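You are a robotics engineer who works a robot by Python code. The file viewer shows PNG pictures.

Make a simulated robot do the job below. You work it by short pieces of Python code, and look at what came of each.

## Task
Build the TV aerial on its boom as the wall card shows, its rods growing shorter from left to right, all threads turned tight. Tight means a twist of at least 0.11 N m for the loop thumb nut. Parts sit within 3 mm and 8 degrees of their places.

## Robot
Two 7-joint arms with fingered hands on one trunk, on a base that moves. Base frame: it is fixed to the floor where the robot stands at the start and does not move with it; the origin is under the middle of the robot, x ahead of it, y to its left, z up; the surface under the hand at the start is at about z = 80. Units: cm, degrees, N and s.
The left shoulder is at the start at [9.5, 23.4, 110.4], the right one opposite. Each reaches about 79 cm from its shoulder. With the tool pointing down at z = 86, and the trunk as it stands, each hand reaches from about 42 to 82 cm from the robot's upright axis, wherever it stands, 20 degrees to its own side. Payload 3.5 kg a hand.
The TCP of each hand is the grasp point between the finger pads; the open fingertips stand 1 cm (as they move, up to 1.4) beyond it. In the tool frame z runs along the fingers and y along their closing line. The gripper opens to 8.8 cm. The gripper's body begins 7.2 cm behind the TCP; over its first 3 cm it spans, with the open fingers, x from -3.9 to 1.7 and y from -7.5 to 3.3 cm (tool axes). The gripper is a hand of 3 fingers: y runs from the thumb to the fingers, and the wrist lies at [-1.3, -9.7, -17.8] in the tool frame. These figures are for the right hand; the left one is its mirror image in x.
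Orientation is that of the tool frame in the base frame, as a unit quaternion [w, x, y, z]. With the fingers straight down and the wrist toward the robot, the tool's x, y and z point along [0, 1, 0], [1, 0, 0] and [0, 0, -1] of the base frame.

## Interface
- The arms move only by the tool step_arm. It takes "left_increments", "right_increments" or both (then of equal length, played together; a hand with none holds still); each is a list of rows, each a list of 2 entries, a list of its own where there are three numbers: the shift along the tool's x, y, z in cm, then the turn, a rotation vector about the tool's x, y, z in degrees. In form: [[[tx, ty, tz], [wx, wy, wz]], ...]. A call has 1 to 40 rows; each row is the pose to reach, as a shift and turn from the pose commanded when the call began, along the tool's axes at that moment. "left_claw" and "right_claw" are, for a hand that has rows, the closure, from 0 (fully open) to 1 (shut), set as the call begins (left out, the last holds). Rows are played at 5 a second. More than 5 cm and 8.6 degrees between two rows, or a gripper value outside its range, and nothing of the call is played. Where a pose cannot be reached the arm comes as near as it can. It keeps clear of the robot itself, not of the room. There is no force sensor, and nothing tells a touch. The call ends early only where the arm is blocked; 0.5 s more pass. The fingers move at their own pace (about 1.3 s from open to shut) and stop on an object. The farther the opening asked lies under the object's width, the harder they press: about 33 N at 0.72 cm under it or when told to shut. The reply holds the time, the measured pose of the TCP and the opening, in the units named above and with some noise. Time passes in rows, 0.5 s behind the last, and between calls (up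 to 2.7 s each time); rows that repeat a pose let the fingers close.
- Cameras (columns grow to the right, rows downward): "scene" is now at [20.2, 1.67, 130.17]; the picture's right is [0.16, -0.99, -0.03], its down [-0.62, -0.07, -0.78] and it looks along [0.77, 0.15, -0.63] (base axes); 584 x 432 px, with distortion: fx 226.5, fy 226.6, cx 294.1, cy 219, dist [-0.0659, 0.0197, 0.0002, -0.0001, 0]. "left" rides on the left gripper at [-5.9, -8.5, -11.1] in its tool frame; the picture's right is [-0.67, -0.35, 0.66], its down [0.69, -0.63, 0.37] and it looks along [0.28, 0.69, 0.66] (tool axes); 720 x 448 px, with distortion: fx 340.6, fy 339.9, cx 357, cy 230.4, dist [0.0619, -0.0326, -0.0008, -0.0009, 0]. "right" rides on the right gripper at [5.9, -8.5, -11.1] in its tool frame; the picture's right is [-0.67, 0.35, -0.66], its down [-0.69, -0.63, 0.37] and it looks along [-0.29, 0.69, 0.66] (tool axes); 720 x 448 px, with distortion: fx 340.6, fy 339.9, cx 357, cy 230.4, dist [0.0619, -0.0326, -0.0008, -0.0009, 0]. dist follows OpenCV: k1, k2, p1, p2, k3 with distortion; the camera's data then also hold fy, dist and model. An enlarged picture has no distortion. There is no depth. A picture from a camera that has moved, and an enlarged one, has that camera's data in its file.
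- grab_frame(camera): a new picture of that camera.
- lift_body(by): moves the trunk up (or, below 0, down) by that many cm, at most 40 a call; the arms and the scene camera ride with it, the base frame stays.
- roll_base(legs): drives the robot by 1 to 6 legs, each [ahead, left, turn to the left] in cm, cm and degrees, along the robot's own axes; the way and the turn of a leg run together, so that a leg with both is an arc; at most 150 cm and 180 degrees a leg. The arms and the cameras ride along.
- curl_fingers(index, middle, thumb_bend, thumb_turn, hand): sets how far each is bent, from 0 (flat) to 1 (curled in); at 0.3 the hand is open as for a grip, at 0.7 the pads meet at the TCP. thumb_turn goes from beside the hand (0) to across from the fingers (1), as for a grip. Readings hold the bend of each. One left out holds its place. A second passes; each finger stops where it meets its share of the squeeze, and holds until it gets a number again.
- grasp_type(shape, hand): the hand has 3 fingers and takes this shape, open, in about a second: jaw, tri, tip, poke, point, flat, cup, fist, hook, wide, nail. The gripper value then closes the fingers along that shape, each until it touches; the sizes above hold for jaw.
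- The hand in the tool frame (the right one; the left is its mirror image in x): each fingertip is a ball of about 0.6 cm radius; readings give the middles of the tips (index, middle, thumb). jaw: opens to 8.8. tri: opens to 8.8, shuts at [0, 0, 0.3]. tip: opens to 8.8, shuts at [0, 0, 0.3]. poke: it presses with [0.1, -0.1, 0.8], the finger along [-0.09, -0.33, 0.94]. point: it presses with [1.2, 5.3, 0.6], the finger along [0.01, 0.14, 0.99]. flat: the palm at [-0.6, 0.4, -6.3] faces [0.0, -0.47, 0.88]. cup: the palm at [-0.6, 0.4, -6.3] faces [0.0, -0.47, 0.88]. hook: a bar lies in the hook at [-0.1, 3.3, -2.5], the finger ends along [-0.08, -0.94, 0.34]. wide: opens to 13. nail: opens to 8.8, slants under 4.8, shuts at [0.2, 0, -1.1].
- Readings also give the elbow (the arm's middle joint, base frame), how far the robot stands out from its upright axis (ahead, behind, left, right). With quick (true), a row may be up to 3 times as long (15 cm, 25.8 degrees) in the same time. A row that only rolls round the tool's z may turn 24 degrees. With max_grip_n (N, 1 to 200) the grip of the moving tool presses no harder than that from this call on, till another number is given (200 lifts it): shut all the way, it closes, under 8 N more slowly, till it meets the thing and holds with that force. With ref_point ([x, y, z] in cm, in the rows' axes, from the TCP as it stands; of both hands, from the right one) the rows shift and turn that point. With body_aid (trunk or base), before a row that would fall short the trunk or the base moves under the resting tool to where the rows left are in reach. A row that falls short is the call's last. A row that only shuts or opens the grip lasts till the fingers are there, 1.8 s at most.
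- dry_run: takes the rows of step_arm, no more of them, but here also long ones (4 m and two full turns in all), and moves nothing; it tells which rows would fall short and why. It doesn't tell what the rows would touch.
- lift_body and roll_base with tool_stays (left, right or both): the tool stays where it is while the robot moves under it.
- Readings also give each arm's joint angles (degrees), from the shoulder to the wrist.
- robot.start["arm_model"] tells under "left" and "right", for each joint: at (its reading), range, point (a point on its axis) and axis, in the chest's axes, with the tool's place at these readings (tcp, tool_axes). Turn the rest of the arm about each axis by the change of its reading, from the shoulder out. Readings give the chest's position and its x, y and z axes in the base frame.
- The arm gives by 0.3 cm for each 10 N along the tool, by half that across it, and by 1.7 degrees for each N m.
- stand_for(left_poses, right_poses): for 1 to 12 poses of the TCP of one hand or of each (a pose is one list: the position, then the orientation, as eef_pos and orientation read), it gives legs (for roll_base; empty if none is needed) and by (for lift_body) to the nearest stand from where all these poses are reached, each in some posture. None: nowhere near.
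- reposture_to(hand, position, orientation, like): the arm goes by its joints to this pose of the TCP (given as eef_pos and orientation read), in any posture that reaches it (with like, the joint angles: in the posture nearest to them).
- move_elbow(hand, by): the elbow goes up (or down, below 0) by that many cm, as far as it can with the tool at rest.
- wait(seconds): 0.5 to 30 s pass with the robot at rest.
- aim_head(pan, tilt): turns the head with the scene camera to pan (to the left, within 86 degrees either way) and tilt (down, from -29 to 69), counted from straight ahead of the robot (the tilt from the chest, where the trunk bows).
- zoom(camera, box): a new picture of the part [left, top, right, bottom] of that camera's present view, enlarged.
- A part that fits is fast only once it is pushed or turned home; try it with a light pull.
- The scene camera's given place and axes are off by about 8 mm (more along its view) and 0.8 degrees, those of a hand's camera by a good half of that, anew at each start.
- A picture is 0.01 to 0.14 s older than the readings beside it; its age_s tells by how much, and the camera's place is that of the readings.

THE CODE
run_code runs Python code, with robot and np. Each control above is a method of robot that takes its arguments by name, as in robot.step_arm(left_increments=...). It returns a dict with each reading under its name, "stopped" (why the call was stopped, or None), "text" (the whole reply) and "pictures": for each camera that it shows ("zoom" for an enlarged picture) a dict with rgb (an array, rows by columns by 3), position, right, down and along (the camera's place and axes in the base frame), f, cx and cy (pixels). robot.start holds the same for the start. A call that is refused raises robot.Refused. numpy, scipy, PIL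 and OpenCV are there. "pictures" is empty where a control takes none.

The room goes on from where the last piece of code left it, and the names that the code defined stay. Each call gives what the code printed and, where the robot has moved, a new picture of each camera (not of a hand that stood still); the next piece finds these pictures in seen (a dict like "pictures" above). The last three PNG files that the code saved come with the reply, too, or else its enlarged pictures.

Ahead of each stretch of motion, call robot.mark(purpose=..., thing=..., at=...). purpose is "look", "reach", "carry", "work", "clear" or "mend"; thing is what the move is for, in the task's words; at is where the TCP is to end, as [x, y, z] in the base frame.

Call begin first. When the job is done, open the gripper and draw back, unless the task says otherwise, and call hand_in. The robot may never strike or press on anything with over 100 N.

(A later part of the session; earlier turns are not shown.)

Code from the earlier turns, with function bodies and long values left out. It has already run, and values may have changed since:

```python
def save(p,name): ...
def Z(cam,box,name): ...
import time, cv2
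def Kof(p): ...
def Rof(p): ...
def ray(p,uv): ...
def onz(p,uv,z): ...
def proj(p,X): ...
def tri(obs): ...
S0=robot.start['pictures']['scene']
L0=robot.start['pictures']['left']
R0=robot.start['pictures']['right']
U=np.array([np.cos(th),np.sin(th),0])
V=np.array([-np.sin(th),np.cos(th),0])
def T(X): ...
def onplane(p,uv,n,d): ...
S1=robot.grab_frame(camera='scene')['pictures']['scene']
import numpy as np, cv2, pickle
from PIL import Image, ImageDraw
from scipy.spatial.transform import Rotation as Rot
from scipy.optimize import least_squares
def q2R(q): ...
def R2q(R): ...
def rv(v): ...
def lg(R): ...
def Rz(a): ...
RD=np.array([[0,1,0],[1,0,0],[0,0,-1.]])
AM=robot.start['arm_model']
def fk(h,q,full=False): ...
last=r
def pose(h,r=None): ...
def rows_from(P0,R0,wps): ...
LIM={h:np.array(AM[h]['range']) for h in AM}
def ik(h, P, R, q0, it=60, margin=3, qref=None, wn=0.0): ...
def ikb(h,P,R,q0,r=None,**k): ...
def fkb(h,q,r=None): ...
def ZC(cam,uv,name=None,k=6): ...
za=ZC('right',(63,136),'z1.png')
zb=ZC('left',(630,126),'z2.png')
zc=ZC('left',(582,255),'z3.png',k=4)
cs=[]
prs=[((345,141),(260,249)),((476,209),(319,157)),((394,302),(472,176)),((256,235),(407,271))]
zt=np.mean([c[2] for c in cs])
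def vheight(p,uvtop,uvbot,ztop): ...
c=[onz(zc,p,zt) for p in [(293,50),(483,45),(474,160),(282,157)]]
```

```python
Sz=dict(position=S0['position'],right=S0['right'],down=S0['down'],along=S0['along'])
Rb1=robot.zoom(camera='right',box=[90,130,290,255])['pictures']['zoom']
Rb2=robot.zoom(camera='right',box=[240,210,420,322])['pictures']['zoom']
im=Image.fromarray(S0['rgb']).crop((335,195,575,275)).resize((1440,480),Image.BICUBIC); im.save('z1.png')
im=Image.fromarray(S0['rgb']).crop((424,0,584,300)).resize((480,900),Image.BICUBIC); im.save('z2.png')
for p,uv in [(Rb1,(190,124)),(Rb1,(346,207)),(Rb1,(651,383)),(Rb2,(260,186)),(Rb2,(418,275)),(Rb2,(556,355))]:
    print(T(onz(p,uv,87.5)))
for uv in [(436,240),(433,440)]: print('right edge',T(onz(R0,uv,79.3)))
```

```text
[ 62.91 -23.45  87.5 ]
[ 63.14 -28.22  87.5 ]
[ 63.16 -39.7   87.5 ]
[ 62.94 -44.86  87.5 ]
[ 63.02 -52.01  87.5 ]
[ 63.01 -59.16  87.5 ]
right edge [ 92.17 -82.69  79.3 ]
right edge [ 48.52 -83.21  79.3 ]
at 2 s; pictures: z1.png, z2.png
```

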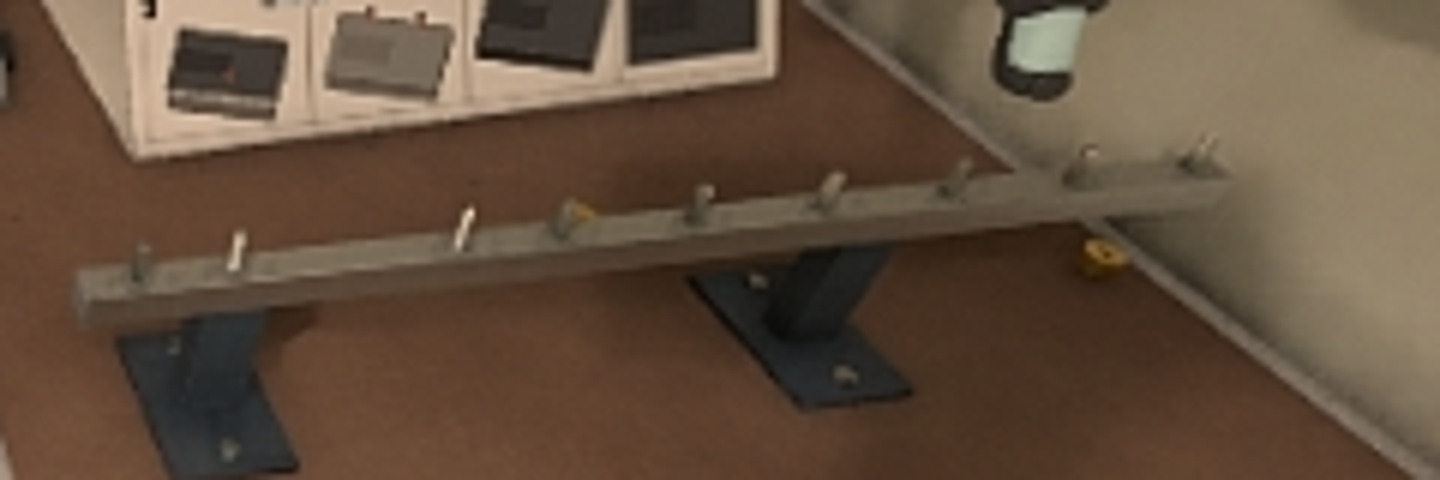

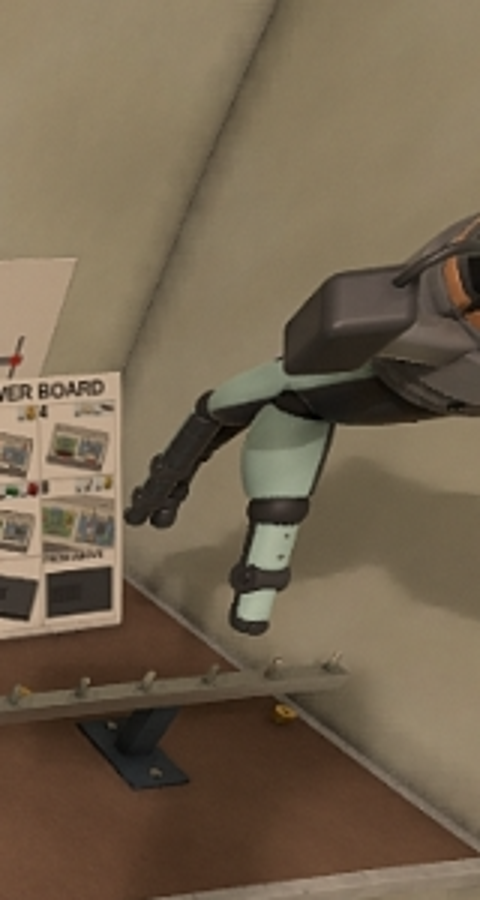

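```python
for n,uv in dict(leg1a=(319,390),leg1b=(329,390),leg2a=(160,408),leg2b=(172,404),leg3=(440,373),beam1=(428,318),beam2=(495,430)).items(): print(n,T(onz(S0,uv,0)))
for n,uv in dict(leg2=(299,333),leg1top=(465,405)).items(): print(n,T(onz(S1,uv,0)))
for uv in [(358.7,236),(375,233.8),(413,230),(429.5,229),(452.5,226.5),(474,224.5),(495,222),(516.3,220),(536.5,217.5)]: print(T(onz(S0,uv,88)))
print('nut',T(onz(S0,(518.7,236.5),80.6)))
for X in [(88,-24,81),(88,-18,81),(100,-34,81),(96,62,81),(96,8,82)]:
  for yaw in (0,-45,-90):
    P=X[0]*U+X[1]*V+np.array([0,0,X[2]])
    s=robot.stand_for(left_poses=[[*map(float,P),*R2q(Rz(15+yaw)@RD)]]); 
    l=s['legs']; print(X,yaw,l,s['by'],T([l[0][0],l[0][1],0]) if l else None)
```

```text
leg1a [ 49.67 -14.26   0.  ]
leg1b [ 49.11 -19.02   0.  ]
leg2a [49.98 61.02  0.  ]
leg2b [51.03 55.75  0.  ]
leg3 [ 48.99 -75.58   0.  ]
beam1 [ 76.89 -85.1    0.  ]
beam2 [ 26.57 -86.09   0.  ]
leg2 [50.11 56.05  0.  ]
leg1top [ 66.63 -22.69   0.  ]
[ 62.6  -24.06  88.  ]
[ 62.82 -28.73  88.  ]
[ 62.8  -39.78  88.  ]
[ 62.53 -44.58  88.  ]
[ 62.58 -51.7   88.  ]
[ 62.49 -58.45  88.  ]
[ 62.62 -65.39  88.  ]
[ 62.55 -72.38  88.  ]
[ 62.75 -79.34  88.  ]
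nut [ 62.54 -78.08  80.6 ]
(88, -24, 81) 0 [[22.5, -15.0, 0.0]] -10.0 [ 17.85 -20.31   0.  ]
(88, -24, 81) -45 [[22.5, -15.0, 0.0]] -10.0 [ 17.85 -20.31   0.  ]
(88, -24, 81) -90 [[22.5, -7.5, 0.0], [0.0, 0.0, -15.0]] -10.0 [ 19.79 -13.07   0.  ]
(88, -18, 81) 0 [[22.5, 0.0, 0.0]] -10.0 [21.73 -5.82  0.  ]
(88, -18, 81) -45 [[22.5, 0.0, 0.0]] -10.0 [21.73 -5.82  0.  ]
(88, -18, 81) -90 [[22.5, 0.0, 0.0], [0.0, 0.0, -15.0]] -10.0 [21.73 -5.82  0.  ]
(100, -34, 81) 0 [[30.0, -22.5, 0.0], [0.0, 0.0, -15.0]] -10.0 [ 23.15 -29.5    0.  ]
(100, -34, 81) -45 [[30.0, -22.5, 0.0], [0.0, 0.0, -15.0]] -10.0 [ 23.15 -29.5    0.  ]
(100, -34, 81) -90 [[37.5, -22.5, 0.0], [0.0, 0.0, -30.0]] 0.0 [ 30.4  -31.44   0.  ]
(96, 62, 81) 0 [[22.5, 30.0, 0.0]] 0.0 [29.5  23.15  0.  ]
(96, 62, 81) -45 [[15.0, 45.0, 0.0]] -10.0 [26.14 39.58  0.  ]
(96, 62, 81) -90 [[15.0, 52.5, 0.0], [0.0, 0.0, -30.0]] 0.0 [28.08 46.83  0.  ]
(96, 8, 82) 0 [[22.5, 0.0, 0.0]] -10.0 [21.73 -5.82  0.  ]
(96, 8, 82) -45 [[22.5, 7.5, 0.0]] -10.0 [23.67  1.42  0.  ]
(96, 8, 82) -90 [[22.5, 7.5, 0.0], [0.0, 0.0, -15.0]] -10.0 [23.67  1.42  0.  ]
at 2 s; pictures: scene
```

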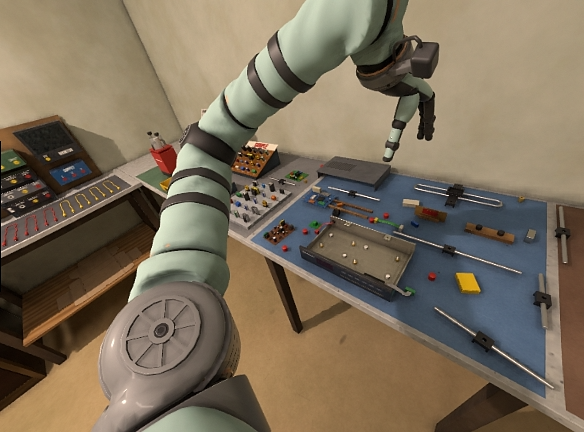

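```python
def B(u,v=None,z=None):
    if v is None: u,v,z=u
    return u*U+v*V+np.array([0,0,z])
PICS=[]
def keep(p,cam,tag=''):
    p=dict(p); p['cam']=cam; p['tag']=tag; PICS.append(p); return p
for p,c in ((S0,'scene'),(S1,'scene'),(L0,'left'),(R0,'right')): keep(p,c,'start')
def brief(r):
    s=f"t={r['time_s']} stop={r['stopped']}"
    for h in ('left','right'):
        P,R=pose(h,r); e=lg(R@RD.T@Rz(-15))
        s+=f"\n {h}: T={T(P)} rot={e.round(1)} w={r[h+'_gripper_width']} q={np.round(r[h+' joint angles'] if h+' joint angles' in r else r[h+'_joint angles']).astype(int).tolist()} elb={T(r[h+'_elbow']).round(0)}"
    x,y,hd=r['robot x, y, heading']
    s+=f"\n base T={T([x,y,0])[:2]} hd={hd} chest={T(r['chest position'])} cx={r['chest axes'][0]} travel={r['trunk travel left (down, up)']} out={r['stands out']}"
    print(s)
robot.mark(purpose='reach',thing='rods of the TV aerial',at=[71.5,20.6,104.9])
last=robot.lift_body(by=-10); brief(last)
```

```text
t=3.4 stop=None
 left: T=[ 54.22  13.6  104.96] rot=[  0.1  -0.1 -14.8] w=8.75 q=[114, 95, -45, 119, 136, -119, 94] elb=[ 37.  41. 108.]
 right: T=[ 45.26 -34.7  103.62] rot=[ -0.2  -0.3 -15. ] w=8.76 q=[126, 86, -62, 116, -126, 112, -157] elb=[ 17. -53. 111.]
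 base T=[0.13 0.07] hd=0.1 chest=[ 8.16 -2.18 98.27] cx=[0.9299, -0.0001, -0.3677] travel=[-7.5, 38.0] out=[59.1, 24.4, 56.0, 52.8]
at 3 s; pictures: scene, right, left
```

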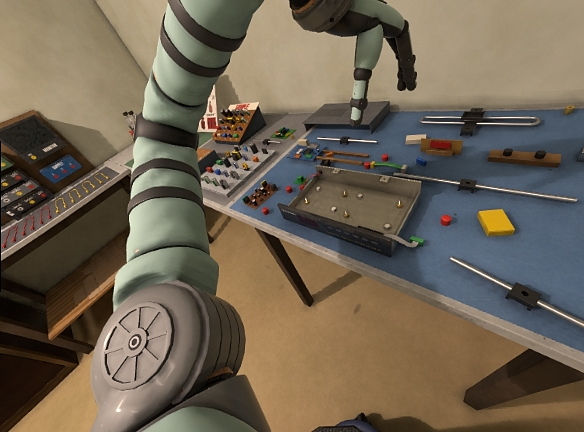

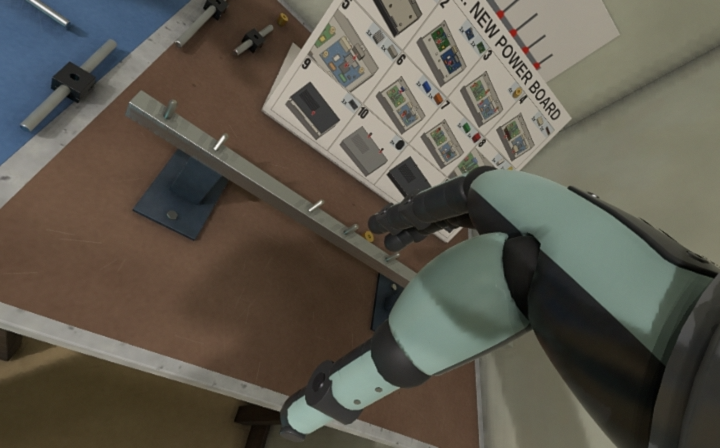

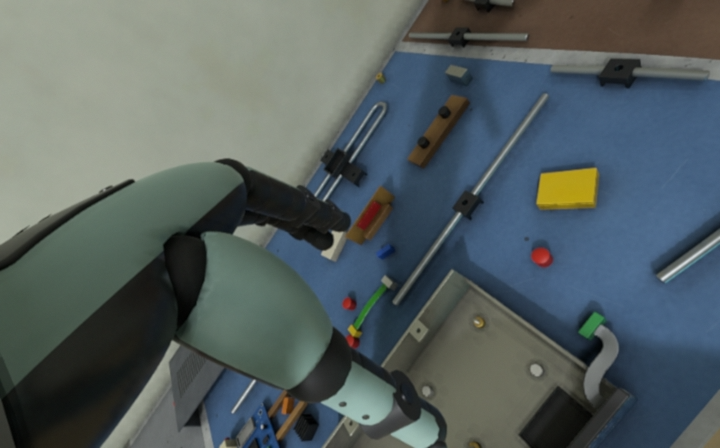

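```python
for c in seen: keep(seen[c],c,'low')
print({k:v for k,v in seen['left'].items() if k!='rgb'})
CH0=np.array(last['chest position'])-np.array([0.11,0.1,0]); CA0=np.array(last['chest axes']).T
def fake(u,v,hd):
    # hd relative to base frame
    return {'chest position':B(u,v,0)+Rz(hd)@CH0,'chest axes':(Rz(hd)@CA0).T}
def RT(yaw): return Rz(15+yaw)@RD   # yaw relative to table normal
def reach(h,X,R,r,q0=None):
    q=np.array(q0 if q0 is not None else last[h+'_joint angles'],float)
    P0,R0,_=fkb(h,q,r); P=B(X); w=lg(R@R0.T)
    for s in np.linspace(0,1,8)[1:]: q,a,b=ikb(h,P0+(P-P0)*s,rv(w*s)@R0,q,r=r,it=25)
    return q,a,b,T(fkb(h,q,r)[2][3])
tg=[('left','e',(88,-24,81),-90),('left','d',(88.5,-18,81),-90),('left','F',(100,-34,81),-80),('left','loop',(95,7.5,82),0),('left','r1',(69.4,6,81),0),('left','b',(48.6,-6.4,81),-15),('left','c',(64,-14.7,81),-90),
 ('left','f',(82,38.6,81),0),('left','D',(57,42,81),0),('left','s1',(62.7,-24,87),-90),('left','s3',(62.7,-45,87),-90),('left','s5',(62.7,-59,87),-90),
 ('right','s1',(62.7,-24,87),-90),('right','s3',(62.7,-45,87),-90),('right','s8',(62.7,-80,87),-90),('right','nut',(63,-79,81),-45),('right','b',(48.6,-6.4,81),-15),('right','c',(64,-14.7,81),-90),('right','e',(88,-24,81),-90),('right','loop',(95,7.5,82),0)]
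for stand in [(21,-12,0),(21,-22,0)]:
    r=fake(*stand); print(stand)
    for h,n,X,y in tg:
        q,a,b,e=reach(h,X,RT(y),r); print('  ',h,n,q.round(0),round(a,1),round(b,1),e.round(0))
```

```text
{'position': array([ 40.39,  21.14, 116.08]), 'right': array([-0.35, -0.67, -0.66]), 'down': array([-0.63,  0.68, -0.37]), 'along': array([ 0.69,  0.29, -0.66]), 'f': 340.6, 'cx': 357.0, 'cy': 230.4, 'fy': 339.9, 'dist': array([ 0.06, -0.03, -0.  , -0.  ,  0.  ]), 'model': 'radial', 'age_s': 0.043}
(21, -12, 0)
   left e [ 90.  36. -40.  64. 113. -91.  -9.] 0.0 0.0 [70.  6. 92.]
   left d [ 86.  45. -40.  70. 119. -92. -11.] 0.0 0.0 [70. 11. 92.]
   left F [119.   8. 142.  13. -74. -78. -41.] 7.2 4.9 [68. -7. 99.]
   left loop [ 80.  82. -52.  93.  86. -79.  73.] 0.0 0.0 [63. 27. 99.]
   left r1 [-63. 111.  81. 141.  85. -81. 109.] 1.4 3.7 [ 52.  33. 107.]
   left b [ -1. 144.   7. 141. -20.  16. 169.] 11.2 41.8 [ 55.  22. 119.]
   left c [ 76.  69. -45. 136. 105. -75.  29.] 0.0 0.0 [66. 23. 94.]
   left f [ 92. 124. -98.  90. 128. -37.   2.] 0.0 0.0 [ 46.  35. 108.]
   left D [-47. 144. -72. 114.  67. 106.   9.] 3.8 4.8 [ 60.  24. 110.]
   left s1 [ 91.  48. -46. 125. 108. -90.  46.] 0.0 0.0 [70. 12. 94.]
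   left s3 [103.  10. -49.  81.  95. -92.  38.] 0.0 0.0 [67. -9. 94.]
   left s5 [121.  -8. -67.  41. 107. -67.  16.] 5.4 1.3 [ 59. -18. 100.]
   right s1 [ 129.   28.  -82.  104. -146.  161.  -75.] 0.0 0.0 [ 57. -42. 109.]
   right s3 [ 121.   66.  -84.  123. -157.  155.  -93.] 0.0 0.0 [ 47. -60. 108.]
   right s8 [ 101.   96.  -79.   88. -147.  107. -122.] 0.0 0.0 [ 33. -68. 105.]
   right nut [  88.  106.  -79.   96. -122.   58. -141.] 0.0 0.0 [ 28. -68. 105.]
   right b [ 134.   -2.  -78.  120. -151.  134.  -81.] 0.0 0.0 [ 56. -27. 106.]
   right c [ 124.    7.  -83.   84. -153.  160.  -74.] 0.0 0.0 [ 58. -33. 103.]
   right e [ 125.   -0.  -98.   25. -141.  128. -104.] 3.3 3.8 [ 58. -29. 102.]
   right loop [ 125.  -20.  -89.   14. -118.   52. -135.] 8.0 16.8 [ 53. -21.  98.]
(21, -22, 0)
   left e [ 83.  52. -39.  76. 122. -92. -12.] 0.0 0.0 [69.  5. 92.]
   left d [ 80.  60. -39.  78. 129. -92. -18.] 0.0 0.0 [68.  9. 93.]
   left F [118.  15. -30.   5. 104. -79. -52.] 12.0 21.9 [ 67. -18. 103.]
   left loop [ 75.  93. -54.  88.  93. -65.  55.] 0.0 0.0 [ 59.  21. 101.]
   left r1 [ 41. 144. -49. 141.  72. -24.  84.] 1.5 4.1 [ 44.  18. 119.]
   left b [ 167.  144. -144.  141.  125.  -99.   60.] 12.6 36.0 [43. 26. 93.]
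   left c [ 57.  96. -33. 141. 119. -58.   1.] 0.0 0.0 [ 57.  22. 101.]
   left f [ 105.  117. -117.   61.  159.  -48.  -29.] 0.0 0.0 [ 49.  25. 106.]
   left D [-12. 133. -91.  89.  54.  85.  31.] 0.0 0.0 [ 53.  19. 113.]
   left s1 [ 83.  72. -40. 137. 117. -80.  34.] 0.0 0.0 [66. 13. 97.]
   left s3 [ 97.  28. -50. 106. 101. -94.  46.] 0.0 0.0 [ 70. -10.  94.]
   left s5 [107.   3. -48.  68.  92. -89.  32.] 0.0 0.0 [ 64. -22.  95.]
   right s1 [ 134.   10.  -82.   85. -143.  160.  -75.] 0.0 0.0 [ 57. -42. 109.]
   right s3 [ 124.   48.  -83.  117. -153.  161.  -83.] 0.0 0.0 [ 54. -63. 109.]
   right s8 [ 105.   95.  -80.  106. -153.  122. -114.] 0.0 0.0 [ 34. -77. 106.]
   right nut [  90.  106.  -76.  115. -136.   71. -125.] 0.0 0.0 [ 28. -78. 106.]
   right b [ 140.  -17.  -75.   95. -149.  130.  -88.] 0.0 0.0 [ 52. -30. 106.]
   right c [ 132.  -13.  -84.   54. -150.  158.  -82.] 0.0 0.0 [ 54. -32. 103.]
   right e [ 152.    3. -124.   63.  -72.  101.  -72.] 15.2 12.0 [ 53. -37. 113.]
   right loop [  93.  -20.    3.    5. -161.  111. -134.] 35.2 114.3 [ 54. -36.  88.]
at 3 s; pictures: none, as the robot has not moved
```

```python
s=seen['scene']; print(s['position'])
Z('scene',[290,360,450,432],'z1.png')
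for z in (0,20,30,60): print(z,onz(s,(358,416),z))
tg=[('left','loop',(95,7.5,82),0),('right','e',(88,-24,81),-90),('right','d',(88.5,-18,81),-90),('right','F',(100,-34,81),-70),('right','look',(88,-10,95),-50)]
for stand in [(21,-3,15),(21,-8,15),(21,-12,20)]:
    r=fake(*stand); print(stand)
    for h,n,X,y in tg:
        q,a,b,e=reach(h,X,RT(y),r); print('  ',h,n,q.round(0),round(a,1),round(b,1),e.round(0))
```

```text
[ 23.83   8.08 116.48]
0 [18.93 19.17  0.  ]
20 [19.77 17.27 20.  ]
30 [20.19 16.32 30.  ]
60 [21.45 13.46 60.  ]
(21, -3, 15)
   left loop [ 97.  40. -56.  70.  78. -90.  76.] 0.0 0.0 [64. 28. 95.]
   right e [ 113.   42.  -87.   65. -159.  140. -101.] 0.0 0.0 [ 65. -33. 102.]
   right d [ 115.   31.  -88.   54. -158.  141. -102.] 0.0 0.0 [ 65. -27. 102.]
   right F [ 107.   39.  -79.   35. -155.  106. -123.] 2.4 0.7 [ 65. -32.  99.]
   right look [ 130.   34.  -85.   65. -152.  131. -125.] 0.0 0.0 [ 64. -26. 110.]
(21, -8, 15)
   left loop [ 94.  47. -54.  74.  79. -88.  72.] 0.0 0.0 [63. 27. 95.]
   right e [ 115.   34.  -88.   58. -158.  142. -101.] 0.0 0.0 [ 65. -33. 102.]
   right d [ 117.   21.  -89.   43. -157.  142. -104.] 0.0 0.0 [ 65. -27. 101.]
   right F [ 108.   33.  -80.   33. -158.  109. -122.] 2.8 1.4 [ 66. -34.  99.]
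   right look [ 132.   24.  -85.   54. -152.  131. -126.] 0.0 0.0 [ 63. -26. 109.]
(21, -12, 20)
   left loop [ 96.  42. -53.  67.  78. -85.  63.] 0.0 0.0 [61. 24. 95.]
   right e [ 114.   38.  -88.   63. -159.  146.  -98.] 0.0 0.0 [ 67. -35. 102.]
   right d [ 117.   25.  -90.   47. -158.  145. -101.] 0.0 0.0 [ 67. -29. 101.]
   right F [ 110.   30.  -80.   21. -155.  108. -124.] 0.0 0.0 [ 68. -32.  99.]
   right look [ 132.   26.  -87.   55. -152.  134. -125.] 0.0 0.0 [ 65. -27. 110.]
at 3 s; pictures: z1.png
```

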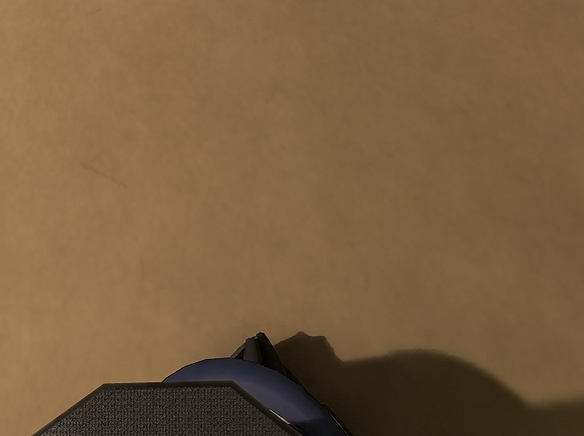

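```python
def leg_to(u,v,hd):
    x,y,h0=last['robot x, y, heading']
    d=(Rz(-h0)@(B(u,v,0)-np.array([x,y,0])))[:2]; a=np.radians(hd-h0)
    if abs(a)>1e-4:
        Vm=np.array([[np.sin(a),-(1-np.cos(a))],[1-np.cos(a),np.sin(a)]])/a; d=np.linalg.solve(Vm,d)
    return [float(d[0]),float(d[1]),float(hd-h0)]
print(leg_to(21,-4,15))
last=robot.roll_base(legs=[leg_to(21,-4,15)]); brief(last)
robot.mark(purpose='look',thing='boom and wall card',at=[float(x) for x in last['right_eef_pos']])
last=robot.aim_head(pan=-20,tilt=20); brief(last)
```

```text
[21.27909483097443, -1.3317833274898558, 14.9]
t=5.5 stop=None
 left: T=[ 69.68  23.3  104.9 ] rot=[0.  0.4 0.3] w=8.75 q=[114, 95, -45, 118, 136, -119, 94] elb=[ 46.  45. 109.]
 right: T=[ 73.75 -25.57 103.27] rot=[-0.1  0.1  0.3] w=8.76 q=[125, 86, -62, 115, -126, 112, -157] elb=[ 51. -50. 111.]
 base T=[20.82 -3.81] hd=15.2 chest=[28.96 -3.95 98.01] cx=[0.8964, 0.2434, -0.3705] travel=[-7.7, 37.8] out=[59.5, 25.6, 56.0, 52.7]
t=7.4 stop=None
 left: T=[ 69.39  23.24 104.87] rot=[0.  0.3 0.3] w=8.75 q=[114, 95, -45, 118, 136, -119, 94] elb=[ 46.  45. 109.]
 right: T=[ 73.5  -25.63 103.38] rot=[0.  0.  0.3] w=8.76 q=[125, 86, -62, 115, -126, 112, -157] elb=[ 50. -51. 111.]
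 base T=[20.79 -3.8 ] hd=15.2 chest=[28.83 -4.08 98.05] cx=[0.8969, 0.2434, -0.3693] travel=[-7.7, 37.8] out=[59.4, 25.6, 56.0, 52.8]
at 7 s; pictures: scene, right, left
```

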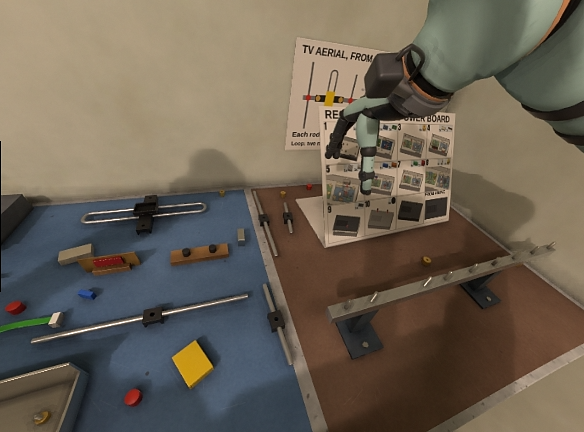

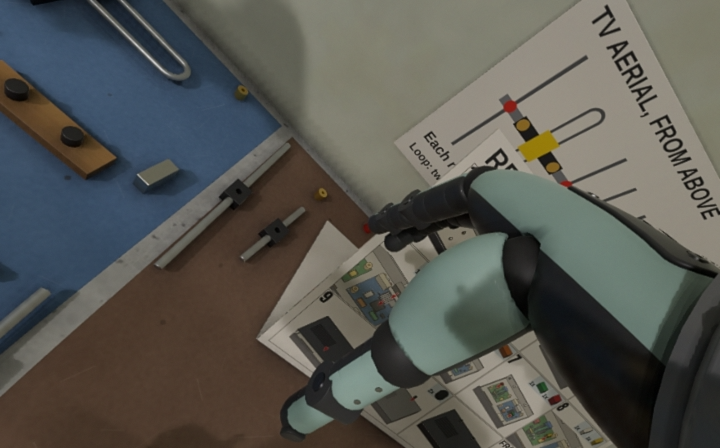

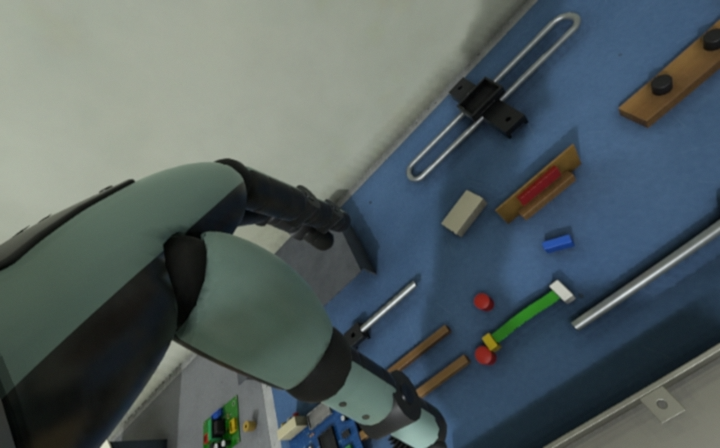

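```python
for c in seen: keep(seen[c],c,'A')
SA=seen['scene'];RA=seen['right'];LA=seen['left']
a1=Z('scene',[464,215,584,305],'z1.png')
a2=Z('scene',[265,110,385,200],'z2.png')
a3=Z('left',[400,0,600,190],'z3.png')
```

```text
at 7 s; pictures: z1.png, z2.png, z3.png
```

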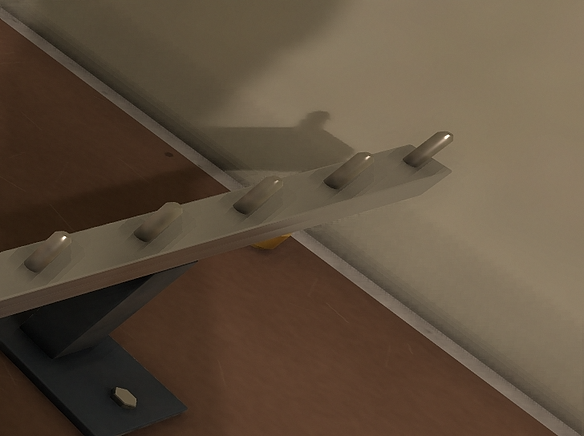

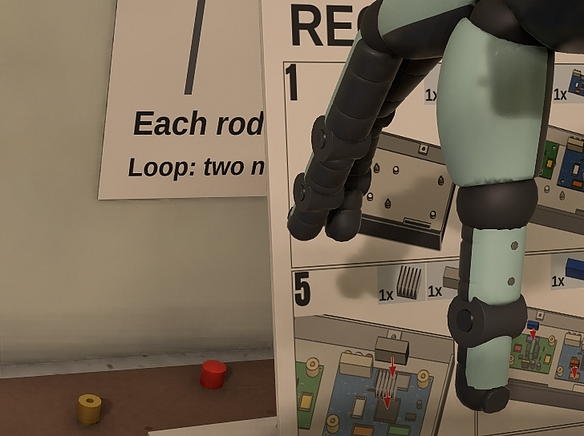

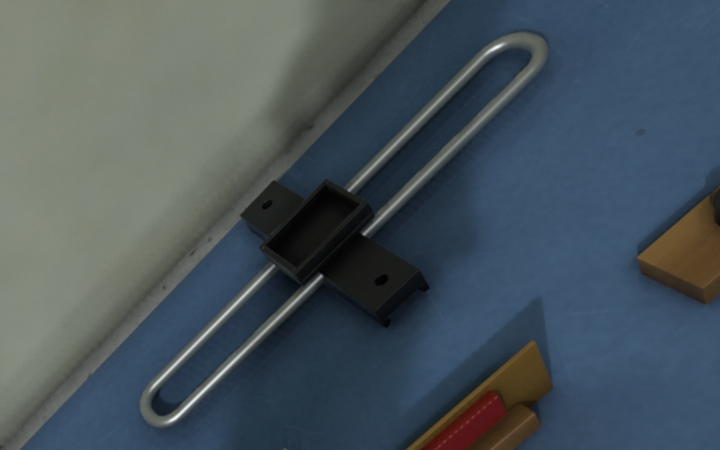

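```python
SL,RL,LL=[p for p in PICS if p['tag']=='low' and p['cam']=='scene'][0],[p for p in PICS if p['tag']=='low' and p['cam']=='right'][0],[p for p in PICS if p['tag']=='low' and p['cam']=='left'][0]
def tt(n,obs):
    X,e=tri(obs); print(n,T(X),e); return X
tt('card BL',[(R0,(234,147)),(RL,(262,111)),(RA,(257,339))])
tt('card TL',[(S0,(351,132)),(SA,(319,107)),(RA,(497,129))])
tt('card TR',[(R0,(519,149)),(RL,(571,121)),(SA,(456,114))])
tt('wall BL',[(R0,(303,7)),(RA,(394,143))])
tt('wall TL',[(S0,(337,90)),(SA,(296,38))])
tt('nut small',[(R0,(258,57)),(RL,(284,17)),(RA,(322,192))])
tt('rod e',[(R0,(229,79)),(RL,(255,36)),(RA,(275,229))])
tt('capF',[(S0,(351,184)),(SA,(309,186)),(RA,(367,227))])
tt('loop',[(L0,(370,187)),(LL,(335,161)),(LA,(481,96))])
print('plate',T(onz(RA,(327,221),79.8)))
MOUNT={}
for h,p in (('left',LA),('right',RA)):
    P,R=pose(h); MOUNT[h]=(R.T@(p['position']-P),R.T@Rof(p)); print(MOUNT[h])
def vcam(h,P,R):
    t,M=MOUNT[h]; Rc=R@M
    return dict(position=P+R@t,right=Rc[:,0],down=Rc[:,1],along=Rc[:,2],f=340.6,fy=339.9,cx=357.,cy=230.4,dist=LA['dist'])
for X,yaw in [((88,-10,93),-50),((89,-14,92),-55),((90,-14,90),-60),((91,-17,90),-60),((91,-17,93),-50),((91,-17,96),-50)]:
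    c=vcam('right',B(X),RT(yaw)); o=T(c['position']); out=[]
    for tx in [(105,-30,97),(105,-45,97),(105,-64,98),(105,-64,93),(95,-50,80),(101,-34,80),(88,-24,81)]:
        tx=np.array(tx,float); s=(o[1]+30.5)/(o[1]-tx[1]); m=o+min(s,1)*(tx-o)
        out.append((proj(c,B(tx)).round(0).tolist(),round(m[0]-(78.5+(m[2]-79.5)*0.76),1)))
    print(X,yaw,o,out)
```

```text
card BL [ 79.24 -30.83  79.75] [0.16, 0.12, 0.04]
card TL [ 94.46 -29.71 105.64] [0.31, 0.26, 0.56]
card TR [ 95.9  -72.4  106.26] [0.45, 0.12, 0.53]
wall BL [107.92 -28.36  90.6 ] [0.01, 0.01]
wall TL [107.31 -27.38 116.2 ] [0.12, 0.12]
nut small [100.89 -26.56  80.74] [0.18, 0.12, 0.07]
rod e [ 90.17 -24.81  81.09] [0.22, 0.1, 0.14]
capF [104.37 -36.    79.15] [0.21, 0.08, 0.14]
loop [95.66  7.98 84.01] [0.21, 0.08, 0.16]
plate [ 98.37 -29.82  79.8 ]
(array([ -5.89,  -8.44, -11.14]), array([[-0.67,  0.69,  0.28],
       [-0.35, -0.63,  0.7 ],
       [ 0.65,  0.37,  0.66]]))
(array([  5.94,  -8.41, -11.08]), array([[-0.67, -0.69, -0.29],
       [ 0.35, -0.63,  0.69],
       [-0.66,  0.36,  0.66]]))
(88, -10, 93) -50 [ 87.14   0.26 104.08] [([486.0, 55.0], np.float64(13.2)), ([541.0, 96.0], np.float64(5.8)), ([587.0, 120.0], np.float64(0.7)), ([553.0, 138.0], np.float64(2.5)), ([465.0, 226.0], np.float64(6.0)), ([389.0, 187.0], np.float64(18.8)), ([373.0, 298.0], np.float64(8.4))]
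(89, -14, 92) -55 [ 89.04  -3.7  103.08] [([465.0, 18.0], np.float64(13.2)), ([528.0, 64.0], np.float64(6.0)), ([576.0, 89.0], np.float64(1.4)), ([540.0, 110.0], np.float64(3.1)), ([451.0, 211.0], np.float64(6.2)), ([365.0, 175.0], np.float64(18.7)), ([351.0, 306.0], np.float64(8.4))]
(90, -14, 90) -60 [ 90.93  -3.75 101.08] [([480.0, -16.0], np.float64(13.2)), ([536.0, 33.0], np.float64(7.2)), ([579.0, 57.0], np.float64(3.3)), ([541.0, 81.0], np.float64(5.0)), ([455.0, 192.0], np.float64(7.7)), ([369.0, 161.0], np.float64(19.1)), ([368.0, 301.0], np.float64(8.4))]
(91, -17, 90) -60 [ 91.93  -6.75 101.08] [([469.0, -18.0], np.float64(13.2)), ([533.0, 35.0], np.float64(7.1)), ([578.0, 60.0], np.float64(3.4)), ([539.0, 85.0], np.float64(5.0)), ([449.0, 202.0], np.float64(7.5)), ([355.0, 171.0], np.float64(18.9)), ([349.0, 328.0], np.float64(8.4))]
(91, -17, 93) -50 [ 90.14  -6.74 104.08] [([459.0, 59.0], np.float64(13.2)), ([531.0, 104.0], np.float64(5.5)), ([585.0, 129.0], np.float64(1.0)), ([547.0, 148.0], np.float64(2.6)), ([449.0, 247.0], np.float64(5.7)), ([358.0, 208.0], np.float64(18.4)), ([325.0, 352.0], np.float64(8.4))]
(91, -17, 96) -50 [ 90.14  -6.74 107.08] [([426.0, 86.0], np.float64(13.2)), ([503.0, 122.0], np.float64(4.7)), ([561.0, 141.0], np.float64(-0.3)), ([527.0, 159.0], np.float64(1.3)), ([432.0, 254.0], np.float64(4.7)), ([341.0, 218.0], np.float64(18.1)), ([304.0, 357.0], np.float64(8.4))]
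at 7 s; pictures: none, as the robot has not moved
```

```python
from scipy.spatial.transform import Slerp
def dense(wps,blend=3.0):
    # wps: list of (P,R); rounds the corners
    P=np.array([w[0] for w in wps],float); Rs=Rot.from_matrix(np.array([w[1] for w in wps]))
    L=[max(np.linalg.norm(P[i+1]-P[i]),np.degrees((Rs[i+1]*Rs[i].inv()).magnitude())*0.5,1e-4) for i in range(len(P)-1)]
    s=np.r_[0,np.cumsum(L)]; n=max(int(s[-1]/0.05),20); t=np.linspace(0,s[-1],n)
    PP=np.array([np.interp(t,s,P[:,k]) for k in range(3)]).T
    Q=Slerp(s,Rs)(t).as_quat()
    for i in range(1,n):
        if Q[i]@Q[i-1]<0: Q[i]*=-1
    if len(P)>2 and blend>0:
        k=int(blend/(t[1]-t[0])); A=np.c_[PP,Q]; cs=np.vstack([np.zeros(7),np.cumsum(A,0)]); O=A.copy()
        for i in range(n):
            w=min(k,i//2,(n-1-i)//2); O[i]=(cs[i+w+1]-cs[i-w])/(2*w+1)
        PP,Q=O[:,:3],O[:,3:]
    return PP,Rot.from_quat(Q)
def timed(wps,v=4.0,w=7.5,blend=3.0,n=None,vend=None):
    PP,Q=dense(wps,blend)
    d=np.maximum(np.linalg.norm(np.diff(PP,axis=0),axis=1)/v,np.degrees((Q[1:]*Q[:-1].inv()).magnitude())/w)
    s=np.r_[0,np.cumsum(d+1e-9)]
    n0=int(np.ceil(s[-1]+min(2.0,1+s[-1]*0.3)))
    if n is None: n=n0
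    if n=='count': return n0
    ra=min(2.0,n/3.0); tt_=np.linspace(0,n,400); vel=np.minimum(1,np.minimum(tt_,n-tt_)/ra+0.02); cum=np.r_[0,np.cumsum((vel[1:]+vel[:-1])/2)]; cum/=cum[-1]
    f=np.interp(np.arange(1,n+1),tt_,cum)*s[-1]
    idx=np.interp(f,s,np.arange(len(s)))
    sl=Slerp(np.arange(len(s)),Q)
    return [(np.array([np.interp(i,np.arange(len(s)),PP[:,k]) for k in range(3)]),sl(i).as_matrix()) for i in idx]
CMD={}
def sync(*hs):
    for h in hs or ('left','right'): CMD[h]=pose(h)
def plan(left=None,right=None,v=4.0,w=7.5,blend=3.0,hold=0,pre=0):
    W={h:[CMD[h]]+list(x) for h,x in (('left',left),('right',right)) if x}
    n=max(timed(x,v,w,blend,'count') for x in W.values())
    out={}
    for h,x in W.items():
        t=timed(x,v,w,blend,n); out[h]=[CMD[h]]*pre+t+[t[-1]]*hold
    return out
def go(left=None,right=None,lc=None,rc=None,v=4.0,w=7.5,blend=3.0,hold=0,pre=0,dry=False,quiet=False,**kw):
    global last
    pl=plan(left,right,v,w,blend,hold,pre)
    n=len(next(iter(pl.values())))
    if dry:
        st=max(1,int(np.ceil(n/40)))
        a={h+'_increments':rows_from(*CMD[h],p[::-1][::st][::-1]) for h,p in pl.items()}
        d=robot.dry_run(**a); print('rows',n,d['text']); return pl
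    for i in range(0,n,40):
        a={h+'_increments':rows_from(*CMD[h],p[i:i+40]) for h,p in pl.items()}
        if lc is not None and 'left' in pl: a['left_claw']=float(lc)
        if rc is not None and 'right' in pl: a['right_claw']=float(rc)
        last=robot.step_arm(**a,**kw)
        for h,p in pl.items(): CMD[h]=p[i:i+40][-1]
        if last['stopped']:
            print('STOPPED',last['stopped']); print(last['text']); sync(); break
    if not quiet:
        brief(last)
        for h in pl:
            P,R=pose(h); print('  err',h,T(P-CMD[h][0]),lg(R@CMD[h][1].T))
    return last
def simarm(h,pl,r=None):
    q=np.array(last[h+'_joint angles']); out=[]
    for P,R in pl[h]:
        q,a,b=ikb(h,P,R,q,r=r); out.append(np.r_[T(fkb(h,q,r)[2][3]),q,a,b])
    return np.array(out)
sync()
Lw=[(B(94.5,8.5,93),RT(0))]; Rw=[(B(84,-17,96),RT(-30)),(B(90,-16,91),RT(-56))]
pl=go(left=Lw,right=Rw,dry=True)
print(simarm('left',pl)[::3].round(0)); print(simarm('right',pl)[::3].round(0))
```

```text
rows 10 every row is in reach
left fingertips at the last pose, as now bent (base frame): [[94.0, 33.4, 93.0], [93.7, 34.8, 92.9], [84.3, 31.3, 93.1]]
right fingertips at the last pose, as now bent (base frame): [[95.0, 4.9, 91.0], [94.2, 3.8, 90.9], [87.2, 11.0, 91.1]]
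[[  47.   45.  108.  112.   93.  -45.  118.  133. -118.   93.    0.    0.]
 [  55.   41.  106.  109.   76.  -49.  107.  117. -115.   93.    0.    0.]
 [  61.   33.  102.  107.   57.  -51.   87.  100. -109.   84.    0.    0.]
 [  64.   27.  101.  108.   43.  -52.   66.   89. -101.   73.    0.    0.]]
[[  52.  -50.  110.  125.   83.  -64.  114. -128.  112. -154.    0.    0.]
 [  58.  -42.  110.  126.   64.  -74.  102. -144.  119. -137.    0.    0.]
 [  62.  -35.  109.  125.   48.  -82.   81. -152.  125. -126.    0.    0.]
 [  64.  -30.  107.  124.   38.  -85.   64. -154.  128. -122.    0.    0.]]
at 7 s; pictures: scene
```

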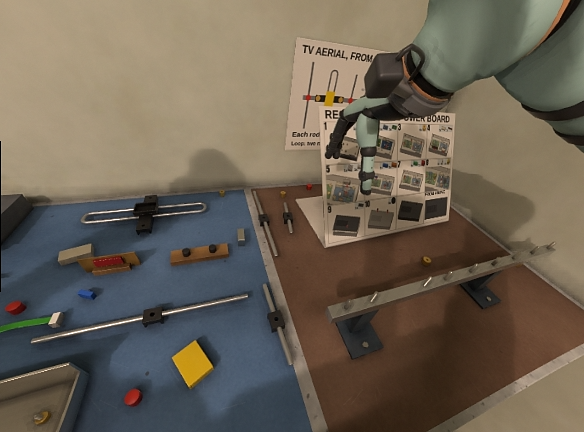

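```python
def snap(cam,tag=''):
    p=robot.grab_frame(camera=cam)['pictures'][cam]; return keep(p,cam,tag)
robot.mark(purpose='reach',thing='loop and shortest rod',at=[float(x) for x in B(90,-16,91)])
Lw=[(B(92.5,12,94),RT(0))]
go(left=Lw,right=Rw,lc=0.40,rc=0.58)
print(last['left_fingertips'],last['right_fingertips'],last['pictures'].keys())
RB=snap('right','B');LB=snap('left','B')
Z('right',[430,0,660,170],'z1.png')
```

```text
t=10.5 stop=None
 left: T=[92.57 11.95 94.25] rot=[0.  0.3 0.3] w=5.32 q=[107, 51, -52, 76, 95, -104, 77] elb=[ 62.  31. 102.]
 right: T=[ 90.01 -16.13  91.12] rot=[ -0.2   0.3 -56.2] w=3.74 q=[129, 39, -93, 66, -144, 122, -116] elb=[ 63. -30. 109.]
 base T=[20.8 -3.8] hd=15.2 chest=[28.98 -3.93 98.25] cx=[0.8968, 0.2434, -0.3695] travel=[-7.7, 37.8] out=[78.0, 25.6, 42.4, 33.3]
  err left [ 0.07 -0.05  0.25] [0.05 0.25 0.27]
  err right [ 0.01 -0.13  0.12] [-0.04  0.36 -0.23]
[[-0.53, 3.17, 0.35], [0.85, 3.18, 0.31], [0.0, -3.33, 0.17]] [[0.54, 2.35, 0.37], [-0.91, 2.45, 0.3], [-0.03, -2.51, 0.29]] dict_keys([])
at 11 s; pictures: scene, right, left, z1.png
```

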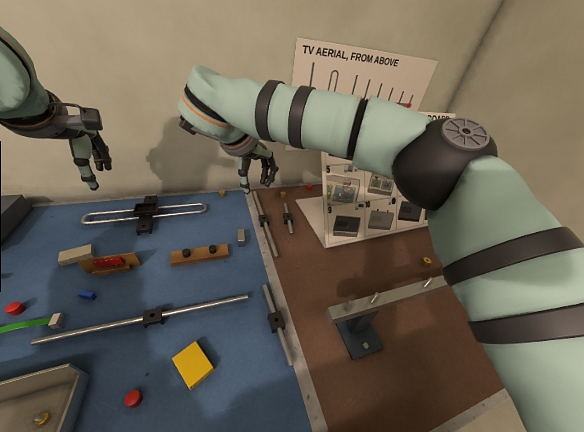

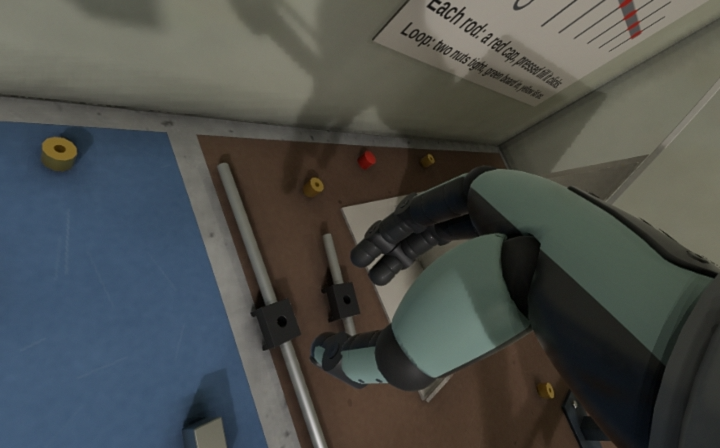

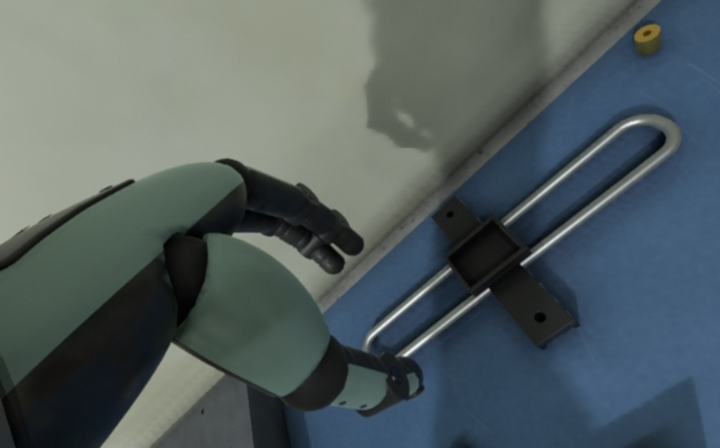

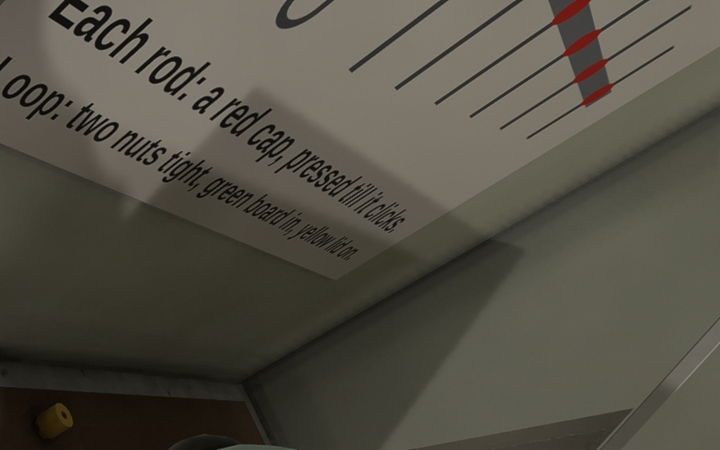

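```python
zn=ZC('right',(60,153),'z1.png'); zl=ZC('left',(505,270),'z2.png',k=2.6); ze=ZC('right',(320,305),'z3.png',k=4)
for z,c in ((zn,'right'),(zl,'left'),(ze,'right')): keep(z,c,'Bz')
```

```text
at 11 s; pictures: z1.png, z2.png, z3.png
```

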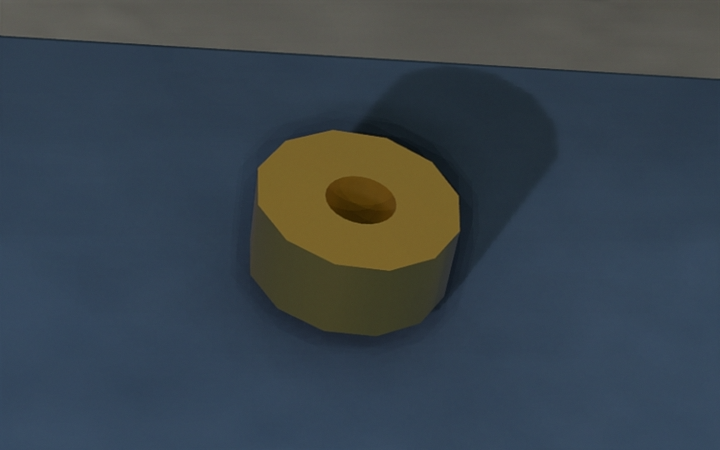

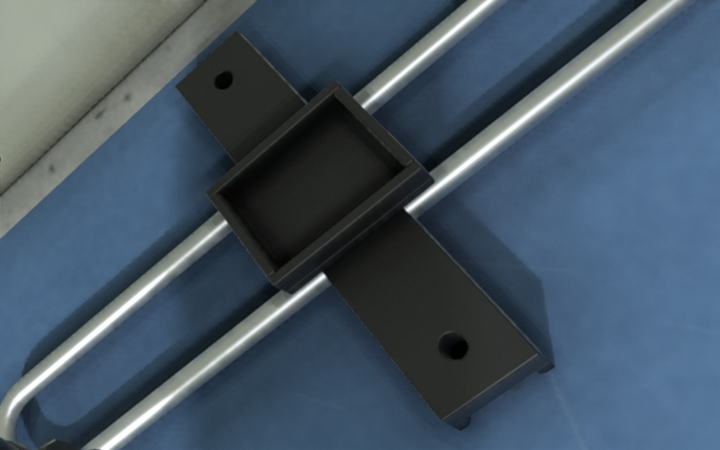

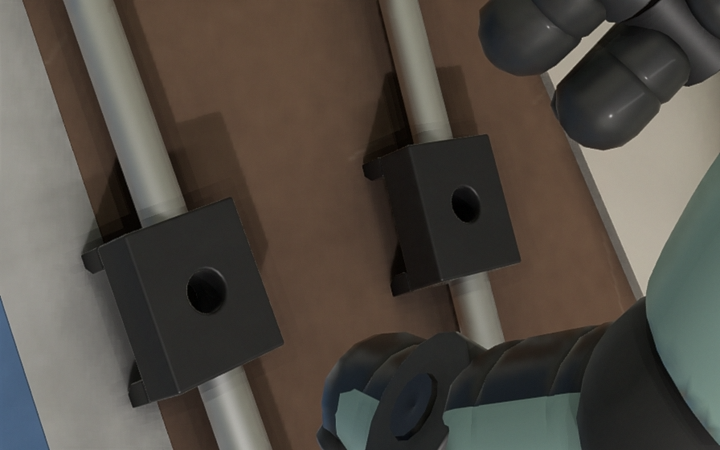

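```python
t0=time.time()
ps=[robot.grab_frame(camera='right') for i in range(6)]
print(time.time()-t0, ps[0].keys())
for r in ps:
    p=r['pictures']['right']; print(np.round(p['position'],3).tolist(),np.round(p['along'],4).tolist(),np.round(p['right'],4).tolist(),r.get('right_eef_pos'),r.get('time_s'))
def mosaic(cam,k=3):
    W,H=(584,432) if cam=='scene' else (720,448)
    base=robot.grab_frame(camera=cam)['pictures'][cam]
    f=base['f']*k; out=np.zeros((H*k,W*k,3),np.uint8); cx,cy=(base['cx']+.5)*k-.5,(base['cy']+.5)*k-.5; cov=np.zeros((H*k,W*k),bool)
    for i in range(k):
        for j in range(k):
            w,h=W/k,H/k; m=4
            box=[max(0,i*w-m),max(0,j*h-m),min(W,(i+1)*w+m),min(H,(j+1)*h+m)]
            z=robot.zoom(camera=cam,box=[float(b) for b in box])['pictures']['zoom']
            s=f/z['f']; M=np.array([[s,0,cx-s*z['cx']],[0,s,cy-s*z['cy']]])
            im=cv2.warpAffine(np.asarray(z['rgb']),M,(W*k,H*k),flags=cv2.INTER_CUBIC)
            ms=cv2.warpAffine(np.full(z['rgb'].shape[:2],255,np.uint8),M,(W*k,H*k))==255
            ms=cv2.erode(ms.astype(np.uint8),np.ones((3,3)))>0
            out[ms]=im[ms]; cov|=ms
    p=dict(position=base['position'],right=base['right'],down=base['down'],along=base['along'],f=f,cx=cx,cy=cy,rgb=out,cam=cam)
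    if cam!='scene': p['tips']=np.array(last[cam+'_fingertips']); p['tcp']=pose(cam)
    return p
t0=time.time(); MRB=mosaic('right'); MLB=mosaic('left'); print(time.time()-t0)
Image.fromarray(MRB['rgb']).resize((1440,896),Image.LANCZOS).save('z1.png')
```

```text
5.402717113494873 dict_keys(['stopped', 'text', 'taken', 'pictures'])
[88.69, 17.64, 102.3] [0.333, -0.6726, -0.6608] [-0.1773, -0.733, 0.6567] None None
[88.69, 17.64, 102.3] [0.333, -0.6726, -0.6608] [-0.1773, -0.733, 0.6567] None None
[88.69, 17.64, 102.3] [0.333, -0.6726, -0.6608] [-0.1773, -0.733, 0.6567] None None
[88.69, 17.64, 102.3] [0.333, -0.6726, -0.6608] [-0.1773, -0.733, 0.6567] None None
[88.69, 17.64, 102.3] [0.333, -0.6726, -0.6608] [-0.1773, -0.733, 0.6567] None None
[88.69, 17.64, 102.3] [0.333, -0.6726, -0.6608] [-0.1773, -0.733, 0.6567] None None
24.860385417938232
at 11 s; pictures: z1.png
```

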